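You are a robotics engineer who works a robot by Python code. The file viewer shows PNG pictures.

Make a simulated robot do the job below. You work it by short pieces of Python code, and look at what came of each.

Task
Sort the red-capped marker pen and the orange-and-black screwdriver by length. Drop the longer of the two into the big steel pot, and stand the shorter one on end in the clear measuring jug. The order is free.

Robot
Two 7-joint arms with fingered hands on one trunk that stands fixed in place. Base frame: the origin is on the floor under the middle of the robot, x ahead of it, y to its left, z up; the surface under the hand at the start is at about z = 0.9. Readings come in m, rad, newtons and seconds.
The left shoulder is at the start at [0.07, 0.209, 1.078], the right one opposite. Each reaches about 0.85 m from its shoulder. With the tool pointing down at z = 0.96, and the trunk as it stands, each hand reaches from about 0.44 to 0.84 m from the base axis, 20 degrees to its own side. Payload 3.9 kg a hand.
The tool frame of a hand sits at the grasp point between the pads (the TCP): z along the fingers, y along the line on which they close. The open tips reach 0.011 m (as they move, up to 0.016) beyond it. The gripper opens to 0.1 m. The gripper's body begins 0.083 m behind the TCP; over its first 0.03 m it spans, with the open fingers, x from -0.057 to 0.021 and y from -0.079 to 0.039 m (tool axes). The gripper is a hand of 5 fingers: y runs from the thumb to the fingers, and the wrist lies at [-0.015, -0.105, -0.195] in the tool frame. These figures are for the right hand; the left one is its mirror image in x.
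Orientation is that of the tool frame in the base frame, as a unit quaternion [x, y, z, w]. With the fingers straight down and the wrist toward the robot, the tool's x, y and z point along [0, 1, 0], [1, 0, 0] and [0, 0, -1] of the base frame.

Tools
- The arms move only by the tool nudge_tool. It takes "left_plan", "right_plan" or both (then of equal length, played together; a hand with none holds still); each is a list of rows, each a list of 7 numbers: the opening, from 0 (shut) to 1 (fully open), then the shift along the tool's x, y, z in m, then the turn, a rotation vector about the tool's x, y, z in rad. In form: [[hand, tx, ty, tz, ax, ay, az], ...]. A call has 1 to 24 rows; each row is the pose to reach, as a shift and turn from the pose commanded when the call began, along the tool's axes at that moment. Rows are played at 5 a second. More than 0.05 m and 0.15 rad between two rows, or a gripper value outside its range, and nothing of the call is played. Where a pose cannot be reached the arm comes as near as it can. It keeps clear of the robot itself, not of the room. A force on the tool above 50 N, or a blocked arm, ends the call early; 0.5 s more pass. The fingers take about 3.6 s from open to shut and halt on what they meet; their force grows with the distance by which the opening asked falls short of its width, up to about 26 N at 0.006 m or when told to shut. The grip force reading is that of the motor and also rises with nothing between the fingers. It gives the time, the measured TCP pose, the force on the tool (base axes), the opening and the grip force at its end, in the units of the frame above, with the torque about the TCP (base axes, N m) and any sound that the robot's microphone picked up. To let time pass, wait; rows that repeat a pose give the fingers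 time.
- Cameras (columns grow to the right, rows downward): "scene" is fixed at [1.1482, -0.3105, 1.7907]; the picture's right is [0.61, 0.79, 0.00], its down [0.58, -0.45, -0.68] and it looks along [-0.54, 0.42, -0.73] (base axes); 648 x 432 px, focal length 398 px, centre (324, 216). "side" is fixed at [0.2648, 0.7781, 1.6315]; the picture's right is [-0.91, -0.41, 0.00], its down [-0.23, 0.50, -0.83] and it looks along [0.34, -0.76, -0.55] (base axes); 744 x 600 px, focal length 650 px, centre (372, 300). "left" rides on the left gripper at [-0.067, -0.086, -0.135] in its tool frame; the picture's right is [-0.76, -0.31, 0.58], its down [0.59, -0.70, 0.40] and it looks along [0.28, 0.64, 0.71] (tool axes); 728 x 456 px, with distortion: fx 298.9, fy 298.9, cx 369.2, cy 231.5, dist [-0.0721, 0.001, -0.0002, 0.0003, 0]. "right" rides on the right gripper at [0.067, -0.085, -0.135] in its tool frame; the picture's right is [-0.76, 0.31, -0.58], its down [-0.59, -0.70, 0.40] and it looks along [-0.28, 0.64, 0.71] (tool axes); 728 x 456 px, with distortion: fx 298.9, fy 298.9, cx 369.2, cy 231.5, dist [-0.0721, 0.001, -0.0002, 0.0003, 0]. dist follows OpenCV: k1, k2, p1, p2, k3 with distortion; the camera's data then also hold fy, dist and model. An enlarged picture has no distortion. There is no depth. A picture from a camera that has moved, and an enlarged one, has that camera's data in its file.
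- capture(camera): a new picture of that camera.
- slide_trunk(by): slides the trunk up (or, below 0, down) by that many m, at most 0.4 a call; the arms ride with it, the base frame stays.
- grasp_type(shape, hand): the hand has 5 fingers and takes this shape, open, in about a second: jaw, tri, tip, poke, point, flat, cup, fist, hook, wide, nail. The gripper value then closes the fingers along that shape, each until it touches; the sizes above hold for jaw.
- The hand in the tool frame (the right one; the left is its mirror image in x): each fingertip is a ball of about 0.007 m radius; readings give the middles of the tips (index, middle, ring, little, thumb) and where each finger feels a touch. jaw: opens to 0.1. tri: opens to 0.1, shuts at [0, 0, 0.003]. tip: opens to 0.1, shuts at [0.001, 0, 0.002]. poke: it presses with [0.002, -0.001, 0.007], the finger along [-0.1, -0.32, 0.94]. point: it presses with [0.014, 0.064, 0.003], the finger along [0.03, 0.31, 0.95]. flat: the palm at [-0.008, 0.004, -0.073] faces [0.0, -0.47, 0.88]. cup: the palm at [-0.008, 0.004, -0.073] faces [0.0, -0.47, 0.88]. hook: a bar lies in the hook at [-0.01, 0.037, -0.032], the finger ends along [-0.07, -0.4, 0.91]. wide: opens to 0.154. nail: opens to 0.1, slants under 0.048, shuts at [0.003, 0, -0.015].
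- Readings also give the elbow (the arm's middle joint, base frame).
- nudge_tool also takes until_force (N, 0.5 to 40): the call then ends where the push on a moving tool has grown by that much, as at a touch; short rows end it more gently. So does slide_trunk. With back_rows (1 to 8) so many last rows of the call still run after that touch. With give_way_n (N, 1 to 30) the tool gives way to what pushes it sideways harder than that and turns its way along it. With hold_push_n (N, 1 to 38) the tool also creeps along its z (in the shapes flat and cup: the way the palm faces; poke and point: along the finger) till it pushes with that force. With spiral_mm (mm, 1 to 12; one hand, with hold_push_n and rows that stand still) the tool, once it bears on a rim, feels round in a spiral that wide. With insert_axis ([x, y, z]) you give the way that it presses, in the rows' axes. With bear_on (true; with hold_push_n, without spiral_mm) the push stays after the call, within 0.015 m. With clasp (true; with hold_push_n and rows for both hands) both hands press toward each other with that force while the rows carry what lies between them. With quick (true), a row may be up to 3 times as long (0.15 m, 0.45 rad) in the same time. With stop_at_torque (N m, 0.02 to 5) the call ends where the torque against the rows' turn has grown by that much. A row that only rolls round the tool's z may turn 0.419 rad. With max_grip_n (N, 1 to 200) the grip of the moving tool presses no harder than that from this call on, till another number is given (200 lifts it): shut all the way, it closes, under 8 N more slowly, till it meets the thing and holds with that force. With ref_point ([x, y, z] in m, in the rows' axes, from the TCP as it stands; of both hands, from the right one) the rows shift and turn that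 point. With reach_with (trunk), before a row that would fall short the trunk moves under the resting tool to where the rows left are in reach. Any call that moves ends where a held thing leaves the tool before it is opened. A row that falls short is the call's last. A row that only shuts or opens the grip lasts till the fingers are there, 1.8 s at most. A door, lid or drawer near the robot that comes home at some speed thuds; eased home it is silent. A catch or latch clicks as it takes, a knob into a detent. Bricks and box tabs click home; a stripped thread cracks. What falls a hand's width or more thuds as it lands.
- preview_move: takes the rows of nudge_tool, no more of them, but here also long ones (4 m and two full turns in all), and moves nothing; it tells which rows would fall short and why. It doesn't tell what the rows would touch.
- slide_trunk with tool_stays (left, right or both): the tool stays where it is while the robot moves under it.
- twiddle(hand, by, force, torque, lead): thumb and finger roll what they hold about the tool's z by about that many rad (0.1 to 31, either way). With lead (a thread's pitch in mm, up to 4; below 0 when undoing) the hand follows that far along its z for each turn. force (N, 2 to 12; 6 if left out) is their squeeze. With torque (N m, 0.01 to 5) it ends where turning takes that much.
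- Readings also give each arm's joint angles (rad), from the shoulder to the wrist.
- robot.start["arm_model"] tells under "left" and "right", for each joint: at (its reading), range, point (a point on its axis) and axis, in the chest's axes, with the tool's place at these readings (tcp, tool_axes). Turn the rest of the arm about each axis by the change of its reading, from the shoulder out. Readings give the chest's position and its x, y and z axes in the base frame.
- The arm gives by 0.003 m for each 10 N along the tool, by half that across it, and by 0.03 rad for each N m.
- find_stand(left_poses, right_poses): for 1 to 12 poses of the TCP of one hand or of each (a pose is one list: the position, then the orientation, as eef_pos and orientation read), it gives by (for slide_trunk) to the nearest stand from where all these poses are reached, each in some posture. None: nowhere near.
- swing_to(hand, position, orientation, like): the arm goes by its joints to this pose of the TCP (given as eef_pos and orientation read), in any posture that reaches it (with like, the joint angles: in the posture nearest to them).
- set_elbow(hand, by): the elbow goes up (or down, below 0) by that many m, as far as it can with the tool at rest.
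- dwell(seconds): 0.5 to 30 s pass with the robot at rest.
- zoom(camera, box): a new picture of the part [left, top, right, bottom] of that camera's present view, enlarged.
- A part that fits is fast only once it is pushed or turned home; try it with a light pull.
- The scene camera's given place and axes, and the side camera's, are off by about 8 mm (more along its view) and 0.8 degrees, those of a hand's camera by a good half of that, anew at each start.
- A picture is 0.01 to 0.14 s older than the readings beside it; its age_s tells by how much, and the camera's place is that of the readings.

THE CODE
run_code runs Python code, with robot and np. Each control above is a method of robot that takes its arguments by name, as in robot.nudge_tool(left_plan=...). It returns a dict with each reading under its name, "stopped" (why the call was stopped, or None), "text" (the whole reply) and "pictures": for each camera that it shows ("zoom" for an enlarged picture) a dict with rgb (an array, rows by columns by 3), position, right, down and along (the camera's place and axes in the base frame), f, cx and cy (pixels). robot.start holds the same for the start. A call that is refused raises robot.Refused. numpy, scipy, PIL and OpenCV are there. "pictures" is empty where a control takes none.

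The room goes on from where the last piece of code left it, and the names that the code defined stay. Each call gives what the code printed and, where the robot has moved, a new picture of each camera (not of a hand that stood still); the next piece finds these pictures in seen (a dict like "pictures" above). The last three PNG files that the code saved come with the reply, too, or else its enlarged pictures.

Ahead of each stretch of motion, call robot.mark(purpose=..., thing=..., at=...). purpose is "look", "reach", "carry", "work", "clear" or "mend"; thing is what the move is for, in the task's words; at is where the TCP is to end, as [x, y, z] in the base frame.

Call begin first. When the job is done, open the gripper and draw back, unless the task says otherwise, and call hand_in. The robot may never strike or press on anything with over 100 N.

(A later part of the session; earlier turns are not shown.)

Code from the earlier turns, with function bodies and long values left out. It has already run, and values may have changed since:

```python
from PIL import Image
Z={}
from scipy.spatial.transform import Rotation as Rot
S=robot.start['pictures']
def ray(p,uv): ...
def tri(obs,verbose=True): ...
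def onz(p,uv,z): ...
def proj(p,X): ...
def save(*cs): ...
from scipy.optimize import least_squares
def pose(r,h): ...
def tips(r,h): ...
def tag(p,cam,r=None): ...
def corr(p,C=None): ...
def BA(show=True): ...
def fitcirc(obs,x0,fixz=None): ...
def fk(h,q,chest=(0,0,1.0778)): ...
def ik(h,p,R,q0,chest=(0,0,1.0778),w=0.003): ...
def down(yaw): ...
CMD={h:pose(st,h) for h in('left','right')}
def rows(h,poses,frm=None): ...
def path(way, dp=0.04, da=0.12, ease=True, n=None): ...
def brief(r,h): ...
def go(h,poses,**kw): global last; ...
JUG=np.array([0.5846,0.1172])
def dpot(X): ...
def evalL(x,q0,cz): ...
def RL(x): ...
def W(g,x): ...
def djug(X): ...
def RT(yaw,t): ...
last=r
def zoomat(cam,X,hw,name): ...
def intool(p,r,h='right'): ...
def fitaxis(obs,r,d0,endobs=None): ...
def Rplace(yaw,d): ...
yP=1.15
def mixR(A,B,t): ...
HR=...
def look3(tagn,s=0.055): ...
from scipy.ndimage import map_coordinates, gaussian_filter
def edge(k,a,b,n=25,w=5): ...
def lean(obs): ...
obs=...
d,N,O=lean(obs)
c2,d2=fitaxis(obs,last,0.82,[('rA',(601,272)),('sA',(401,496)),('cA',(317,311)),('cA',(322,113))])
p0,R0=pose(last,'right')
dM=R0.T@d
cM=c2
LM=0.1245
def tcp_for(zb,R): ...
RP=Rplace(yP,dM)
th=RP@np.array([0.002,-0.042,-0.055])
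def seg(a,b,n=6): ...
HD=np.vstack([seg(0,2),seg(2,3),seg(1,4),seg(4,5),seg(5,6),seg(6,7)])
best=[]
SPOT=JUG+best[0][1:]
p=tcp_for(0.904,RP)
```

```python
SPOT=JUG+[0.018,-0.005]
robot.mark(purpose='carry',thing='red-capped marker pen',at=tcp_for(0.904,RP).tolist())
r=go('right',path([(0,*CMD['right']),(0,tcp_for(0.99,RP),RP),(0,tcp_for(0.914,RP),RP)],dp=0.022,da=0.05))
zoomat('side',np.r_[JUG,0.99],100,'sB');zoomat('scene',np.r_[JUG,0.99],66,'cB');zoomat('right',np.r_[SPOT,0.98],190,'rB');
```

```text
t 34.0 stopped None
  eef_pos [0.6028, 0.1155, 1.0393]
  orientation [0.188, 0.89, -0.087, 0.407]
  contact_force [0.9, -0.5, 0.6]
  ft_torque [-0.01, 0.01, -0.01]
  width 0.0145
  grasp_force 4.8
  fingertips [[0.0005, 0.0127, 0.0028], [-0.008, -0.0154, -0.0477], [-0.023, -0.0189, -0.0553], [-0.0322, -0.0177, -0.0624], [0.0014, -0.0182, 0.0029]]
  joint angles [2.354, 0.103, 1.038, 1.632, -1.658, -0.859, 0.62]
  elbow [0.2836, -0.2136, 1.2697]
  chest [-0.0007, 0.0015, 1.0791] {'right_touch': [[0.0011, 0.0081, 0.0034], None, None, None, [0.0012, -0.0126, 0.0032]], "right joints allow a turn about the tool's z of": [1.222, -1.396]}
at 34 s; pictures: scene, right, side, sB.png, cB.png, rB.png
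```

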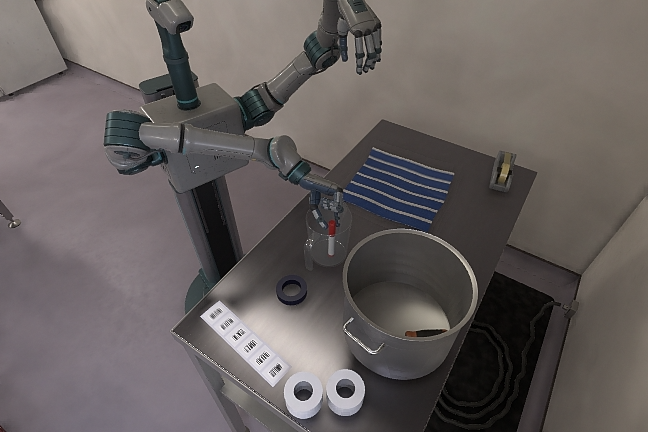

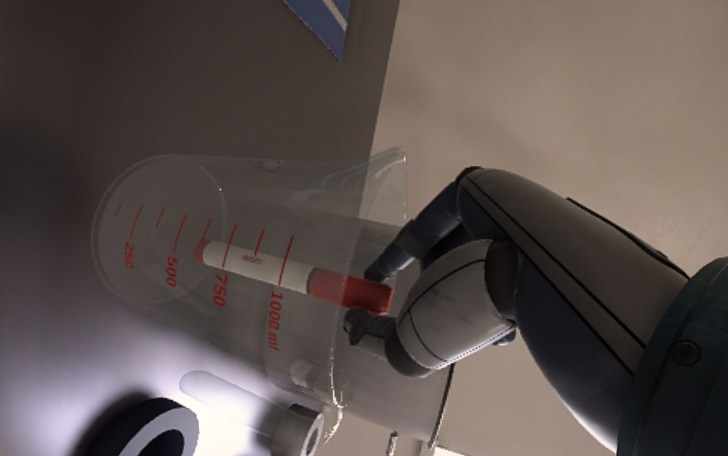

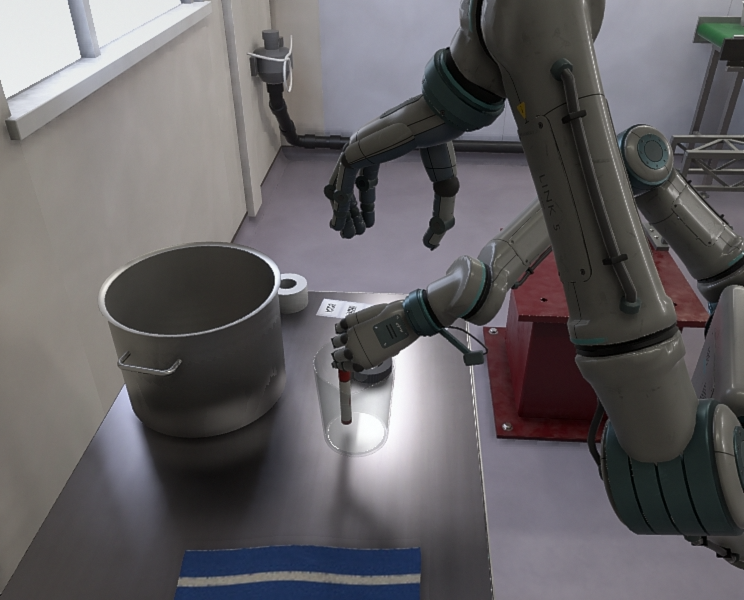

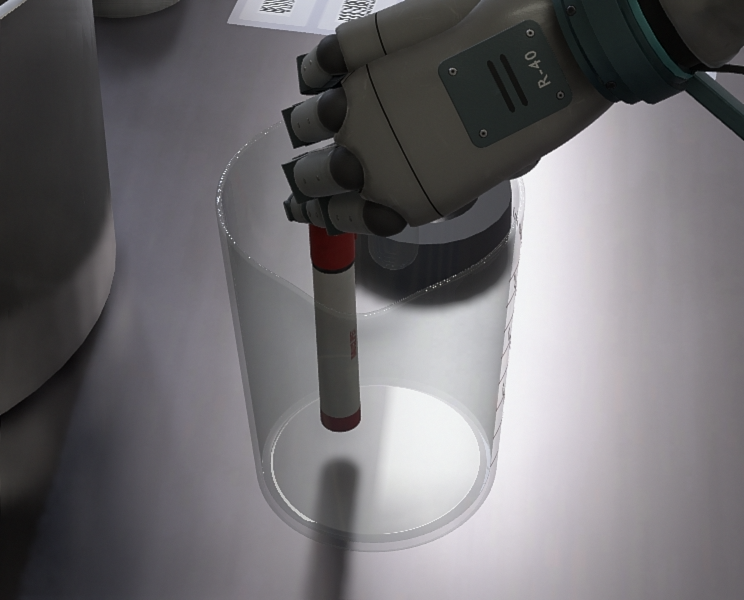

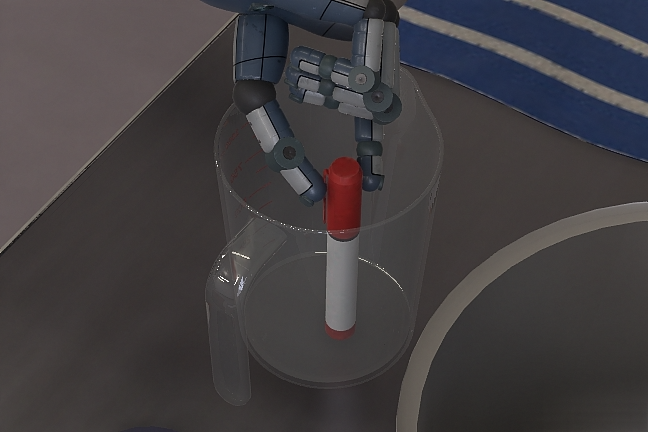

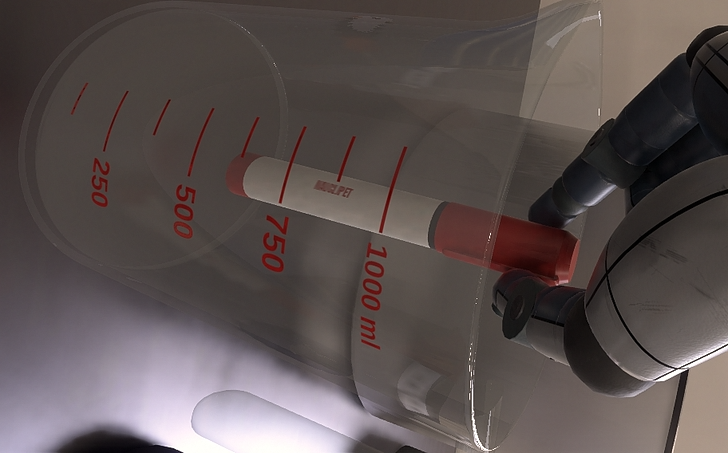

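```python
obs=[('sB',edge('sB',(313,275),(320,412)),edge('sB',(354,275),(360,410))),('cB',edge('cB',(327,242),(325,322)),edge('cB',(358,242),(355,322))),('rB',edge('rB',(268,156),(438,200)),edge('rB',(252,197),(426,246)))]
d,N,O=lean(obs);print(np.linalg.lstsq(N[:,:2],O-N[:,2]*0.96,rcond=None)[0])
c2,d2=fitaxis(obs,last,0.72,[('sB',(341,420)),('cB',(340,328)),('cB',(344,166))])
p0,R0=pose(last,'right');print(R0@d2,R0.T@d, p0+R0@(c2+LM*d2), Rot.from_matrix(R0@RP.T).as_rotvec())
```

```text
dir [-0.0143  0.0014 -0.9999] res deg [ 0.0399  0.053  -0.0228]
[0.6028 0.1143]
fit [40.0451 -0.1989] [ 0.0015 -0.0007] [ 0.1  0.2 -0.9 -0.8  0.5  0.3 -1.  -0.9  0.   0.1 -0.6 -0.5]
sB (341, 420) s= 0.12299932044537829
cB (340, 328) s= 0.12428668915187975
cB (344, 166) s= -0.011246348864892916
[-0.0146  0.0007 -0.9999] [ 0.7655 -0.0027  0.6434] [0.6021 0.1143 0.9148] [0.0023 0.0032 0.0036]
at 34 s; pictures: none, as the robot has not moved
```

```python
pc,Rc=CMD['right']
fix=Rot.from_rotvec(np.cross(d,[0,0,-1.])).as_matrix()
RF=fix@Rc
dz=[0.0035,0.0065,0.0083,0.0095,0.0105,0.0114,0.0122,0.013,0.0138]
r=go('right',[(0,pc+[-0.0005,-0.0005,-z],mixR(Rc,RF,min(1,(i+1)/2))) for i,z in enumerate(dz)],until_force=1.5)
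zoomat('side',np.r_[JUG,0.99],100,'sC');zoomat('scene',np.r_[JUG,0.99],66,'cC');zoomat('right',np.r_[SPOT,0.98],190,'rC');
```

```text
t 36.4 stopped stopped in row 9 (right hand): the force on the tool changed by as much as was asked; the commanded pose now lies on the row's line, as far along as the tool got
  eef_pos [0.6021, 0.1147, 1.0285]
  orientation [0.189, 0.886, -0.085, 0.416]
  contact_force [0.3, 0.0, 0.4]
  ft_torque [-0.01, -0.01, 0.0]
  width 0.0141
  grasp_force 5.3
  fingertips [[0.0005, 0.0127, 0.0028], [-0.008, -0.0154, -0.0477], [-0.023, -0.0189, -0.0553], [-0.0322, -0.0177, -0.0624], [0.0012, -0.0166, 0.003]]
  joint angles [2.353, 0.094, 1.018, 1.658, -1.73, -0.853, 0.689]
  elbow [0.2871, -0.2099, 1.2693]
  chest [-0.0008, 0.0015, 1.079] {'right_touch': [[0.0009, 0.0084, 0.0024], None, None, None, [0.0009, -0.0117, 0.0025]], "right joints allow a turn about the tool's z of": [1.396, -1.571], 'stopped in row 9 (right hand)': "the force on the tool changed by as much as was asked; the commanded pose now lies on the row's line, as far along as the tool got"}
at 36 s; pictures: scene, right, side, sC.png, cC.png, rC.png
```

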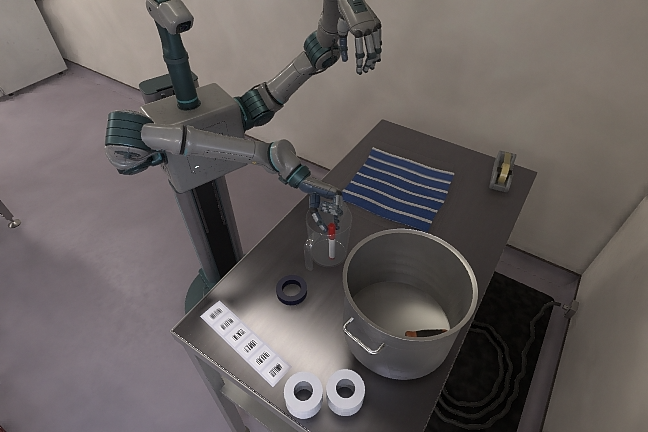

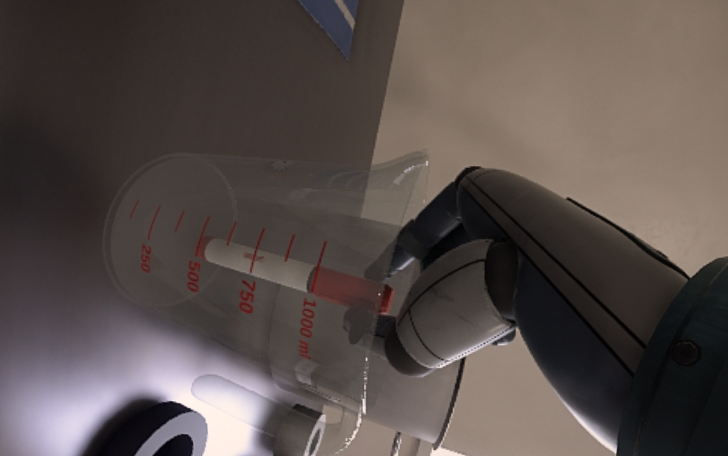

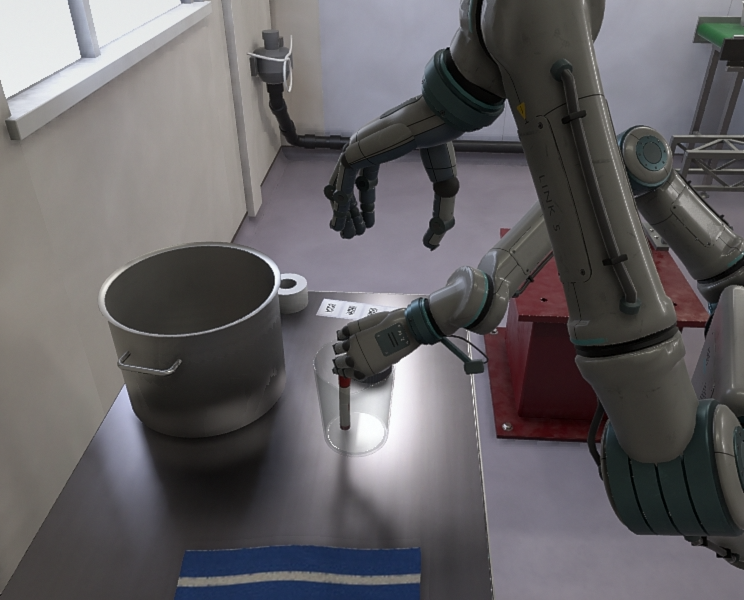

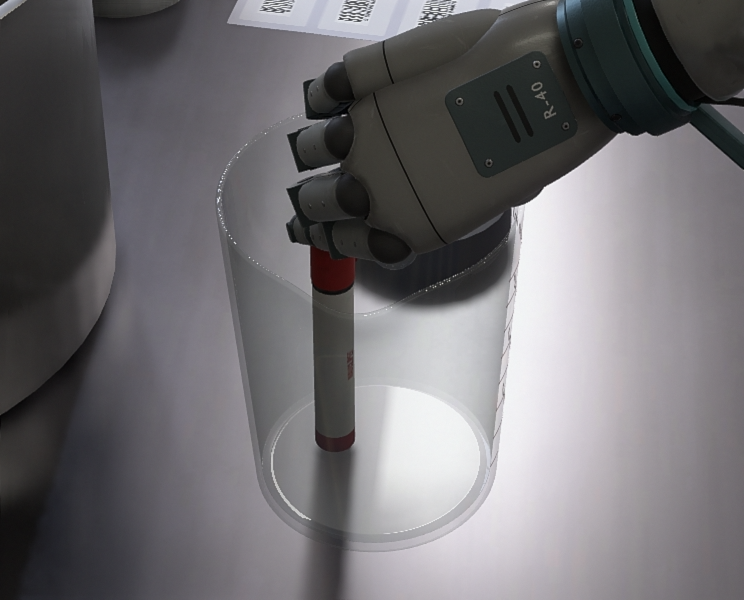

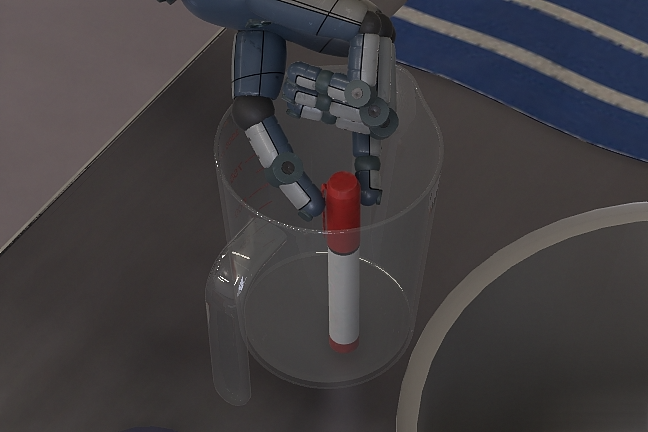

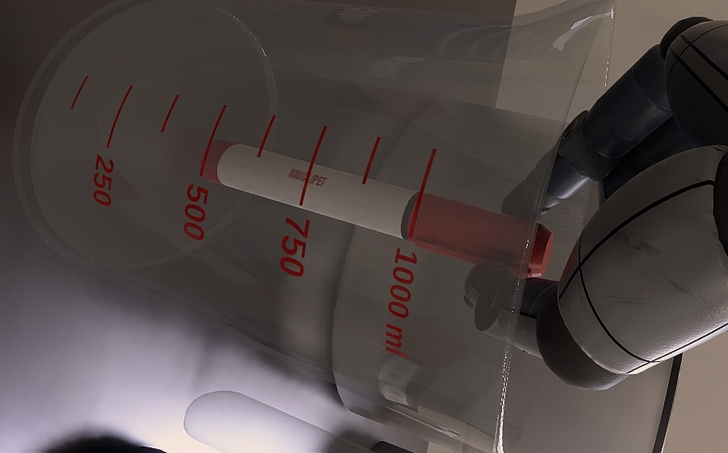

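```python
obs=[('sC',edge('sC',(312,296),(315,432)),edge('sC',(353,296),(355,430))),('cC',edge('cC',(328,257),(329,337)),edge('cC',(359,257),(359,337))),('rC',edge('rC',(242,144),(412,190)),edge('rC',(226,186),(400,236)))]
d,N,O=lean(obs);tl=np.degrees(np.arccos(-d[2]));print(tl)
if tl<3.5:
    pc,Rc=CMD['right']
    robot.mark(purpose='clear',thing='red-capped marker pen',at=[0.52,-0.06,1.2])
    r=go('right',[(0.32,pc,Rc)])
    zoomat('side',np.r_[JUG,0.99],100,'sD');zoomat('scene',np.r_[JUG,0.99],66,'cD');zoomat('right',np.r_[SPOT,0.98],190,'rD');
```

```text
dir [ 0.0063  0.0173 -0.9998] res deg [-0.0129 -0.0179  0.0085]
1.0564770445147955
t 37.9 stopped None
  eef_pos [0.6022, 0.1146, 1.0283]
  orientation [0.189, 0.886, -0.085, 0.416]
  contact_force [-0.1, 0.2, -0.1]
  ft_torque [0.01, 0.02, -0.01]
  width 0.033
  grasp_force 0.1
  fingertips [[0.0002, 0.0228, 0.0048], [-0.0084, -0.0122, -0.0349], [-0.0234, -0.0173, -0.0423], [-0.0326, -0.0156, -0.0503], [0.0, -0.0241, 0.0026]]
  joint angles [2.353, 0.094, 1.018, 1.658, -1.73, -0.853, 0.689]
  elbow [0.2871, -0.2099, 1.2693]
  chest [-0.0007, 0.0015, 1.079] {'left_mean force': [-0.19, -0.22, -0.23], 'right_mean force': [-0.23, -0.08, 0.37], "right joints allow a turn about the tool's z of": [1.396, -1.571]}
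at 38 s; pictures: scene, right, side, sD.png, cD.png, rD.png
```

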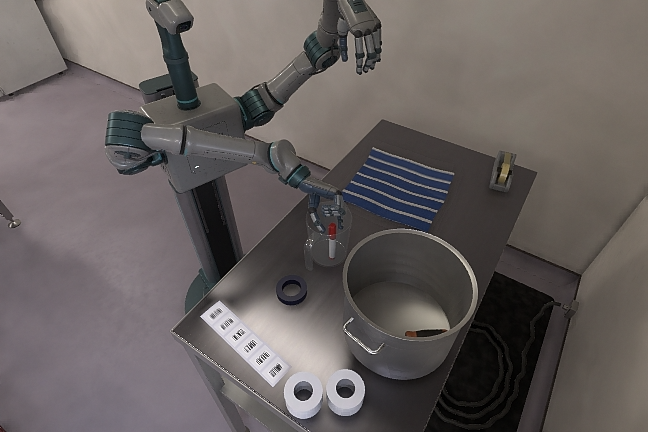

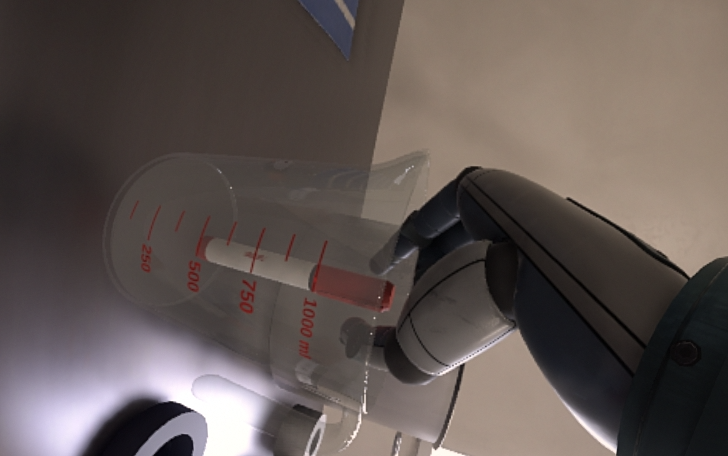

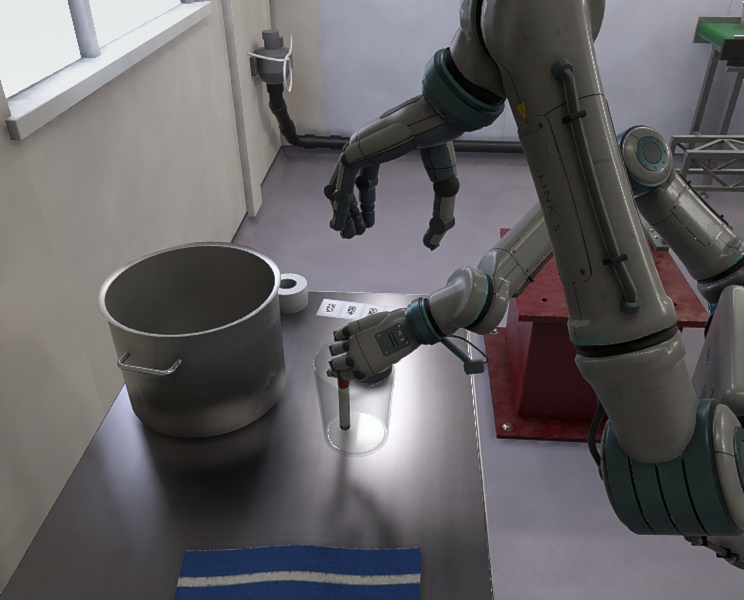

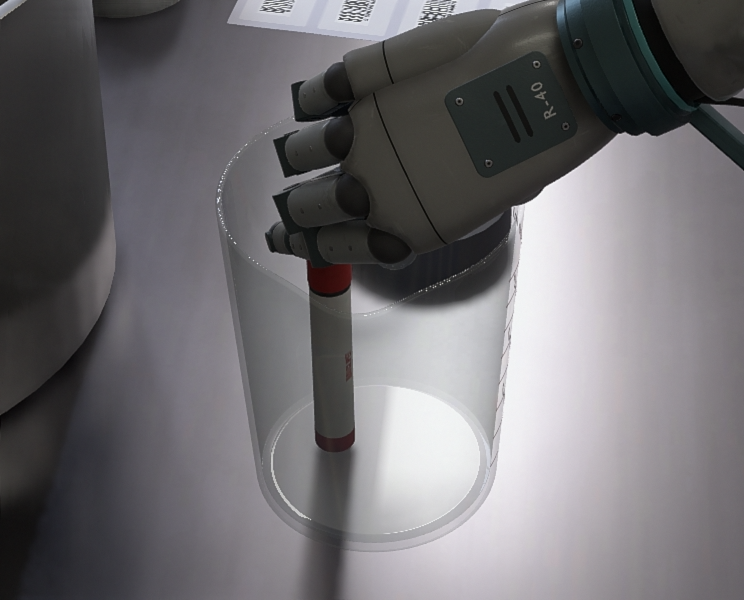

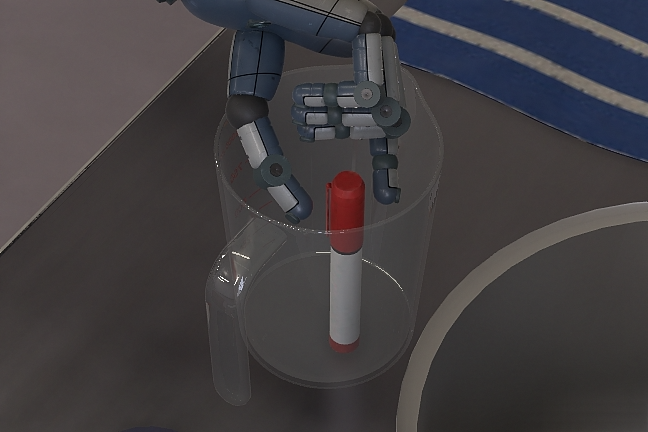

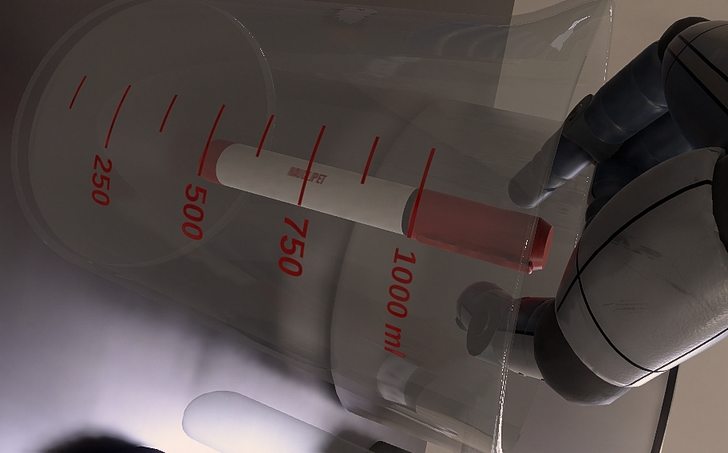

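```python
pc,Rc=CMD['right']
robot.mark(purpose='clear',thing='red-capped marker pen',at=[0.52,-0.06,1.22])
up=[(0.32,pc+[0,0,z],Rc) for z in (0.005,0.016,0.034)]
rest=path([up[-1],(0.4,pc+[-0.004,-0.006,0.085],Rc),(1.0,np.array([0.52,-0.06,1.22]),mixR(Rc,down(0.2),0.45))],dp=0.035,da=0.1)
r=go('right',up+rest)
zoomat('side',np.r_[JUG,0.98],100,'sE');zoomat('scene',np.r_[JUG,0.98],66,'cE')
n1=robot.capture(camera='scene')['pictures']['scene']['rgb'].astype(int)
Image.fromarray(np.clip(np.abs(n1-S['scene']['rgb'])*4,0,255).astype('uint8')).save('d1.png')
obs=[('sE',edge('sE',(310,300),(315,432)),edge('sE',(351,300),(355,430))),('cE',edge('cE',(331,259),(330,337)),edge('cE',(362,259),(359,337)))]
```

```text
t 41.2 stopped None
  eef_pos [0.5192, -0.0575, 1.2199]
  orientation [0.411, 0.879, -0.048, 0.237]
  contact_force [0.5, 0.1, -0.1]
  ft_torque [-0.01, -0.01, 0.0]
  width 0.0996
  grasp_force 0.0
  fingertips [[-0.0002, 0.0548, -0.001], [-0.0096, -0.0113, -0.0316], [-0.0236, -0.0159, -0.0414], [-0.0332, -0.0168, -0.0493], [0.0006, -0.058, 0.0033]]
  joint angles [2.721, 0.602, 1.143, 1.731, -0.904, -1.335, 0.611]
  elbow [0.1837, -0.3514, 1.304]
  chest [-0.0006, 0.0016, 1.079] {"right joints allow a turn about the tool's z of": [2.094, -1.745]}
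at 41 s; pictures: scene, right, side, sE.png, cE.png, d1.png
```

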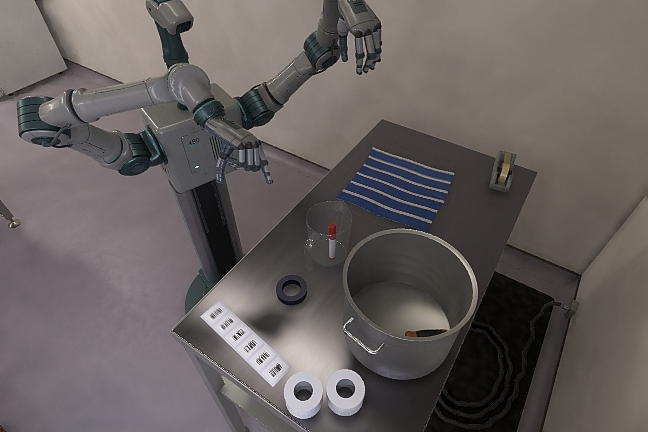

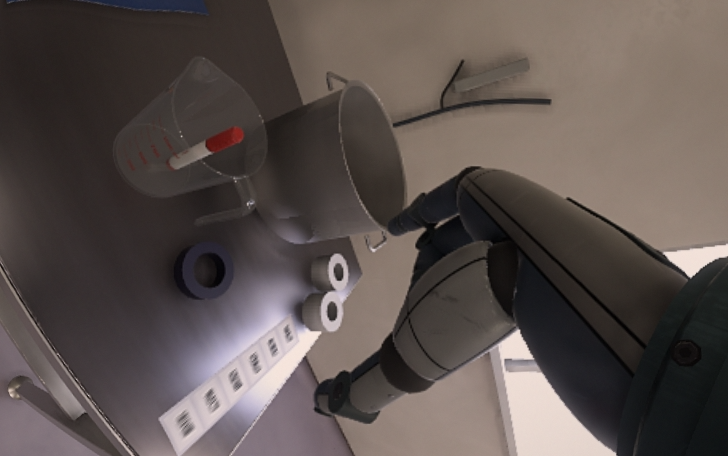

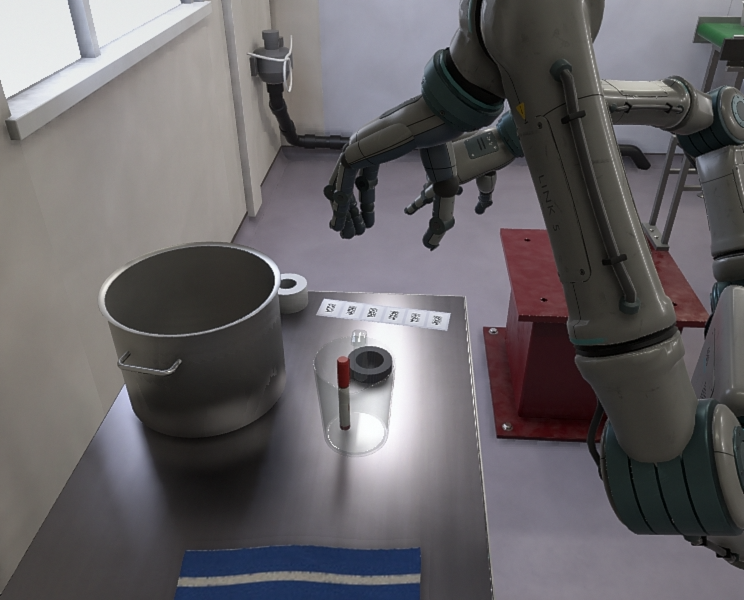

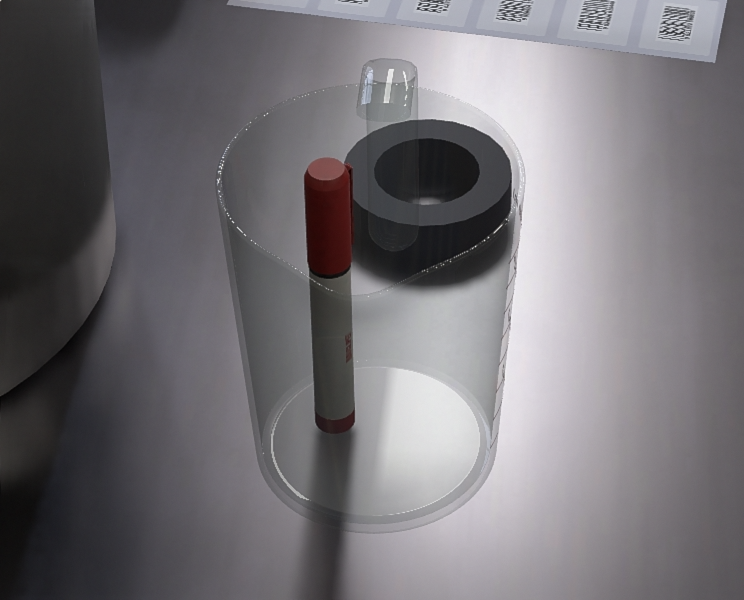

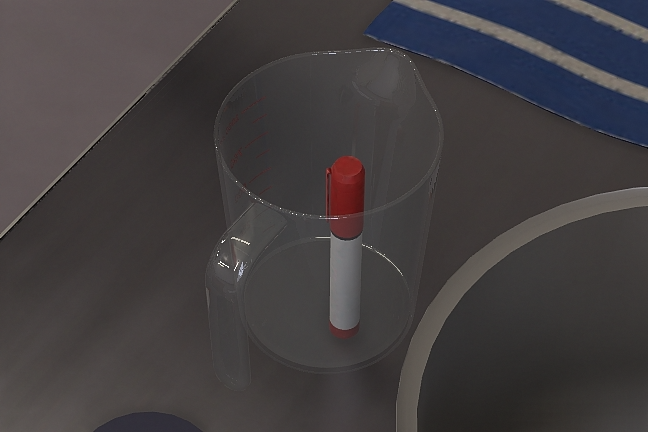

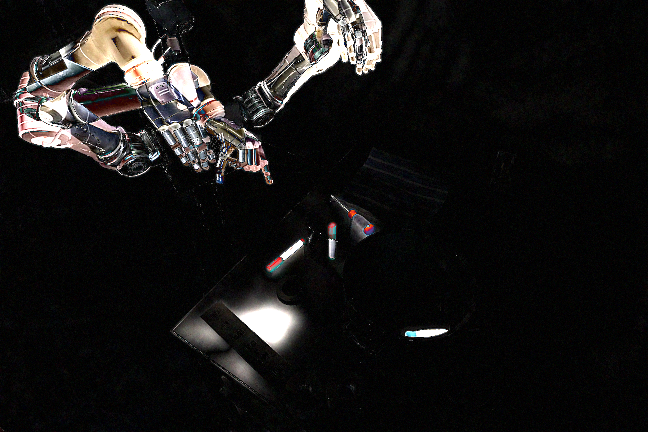

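Request:
hand_in()

```text
Handed in.
```

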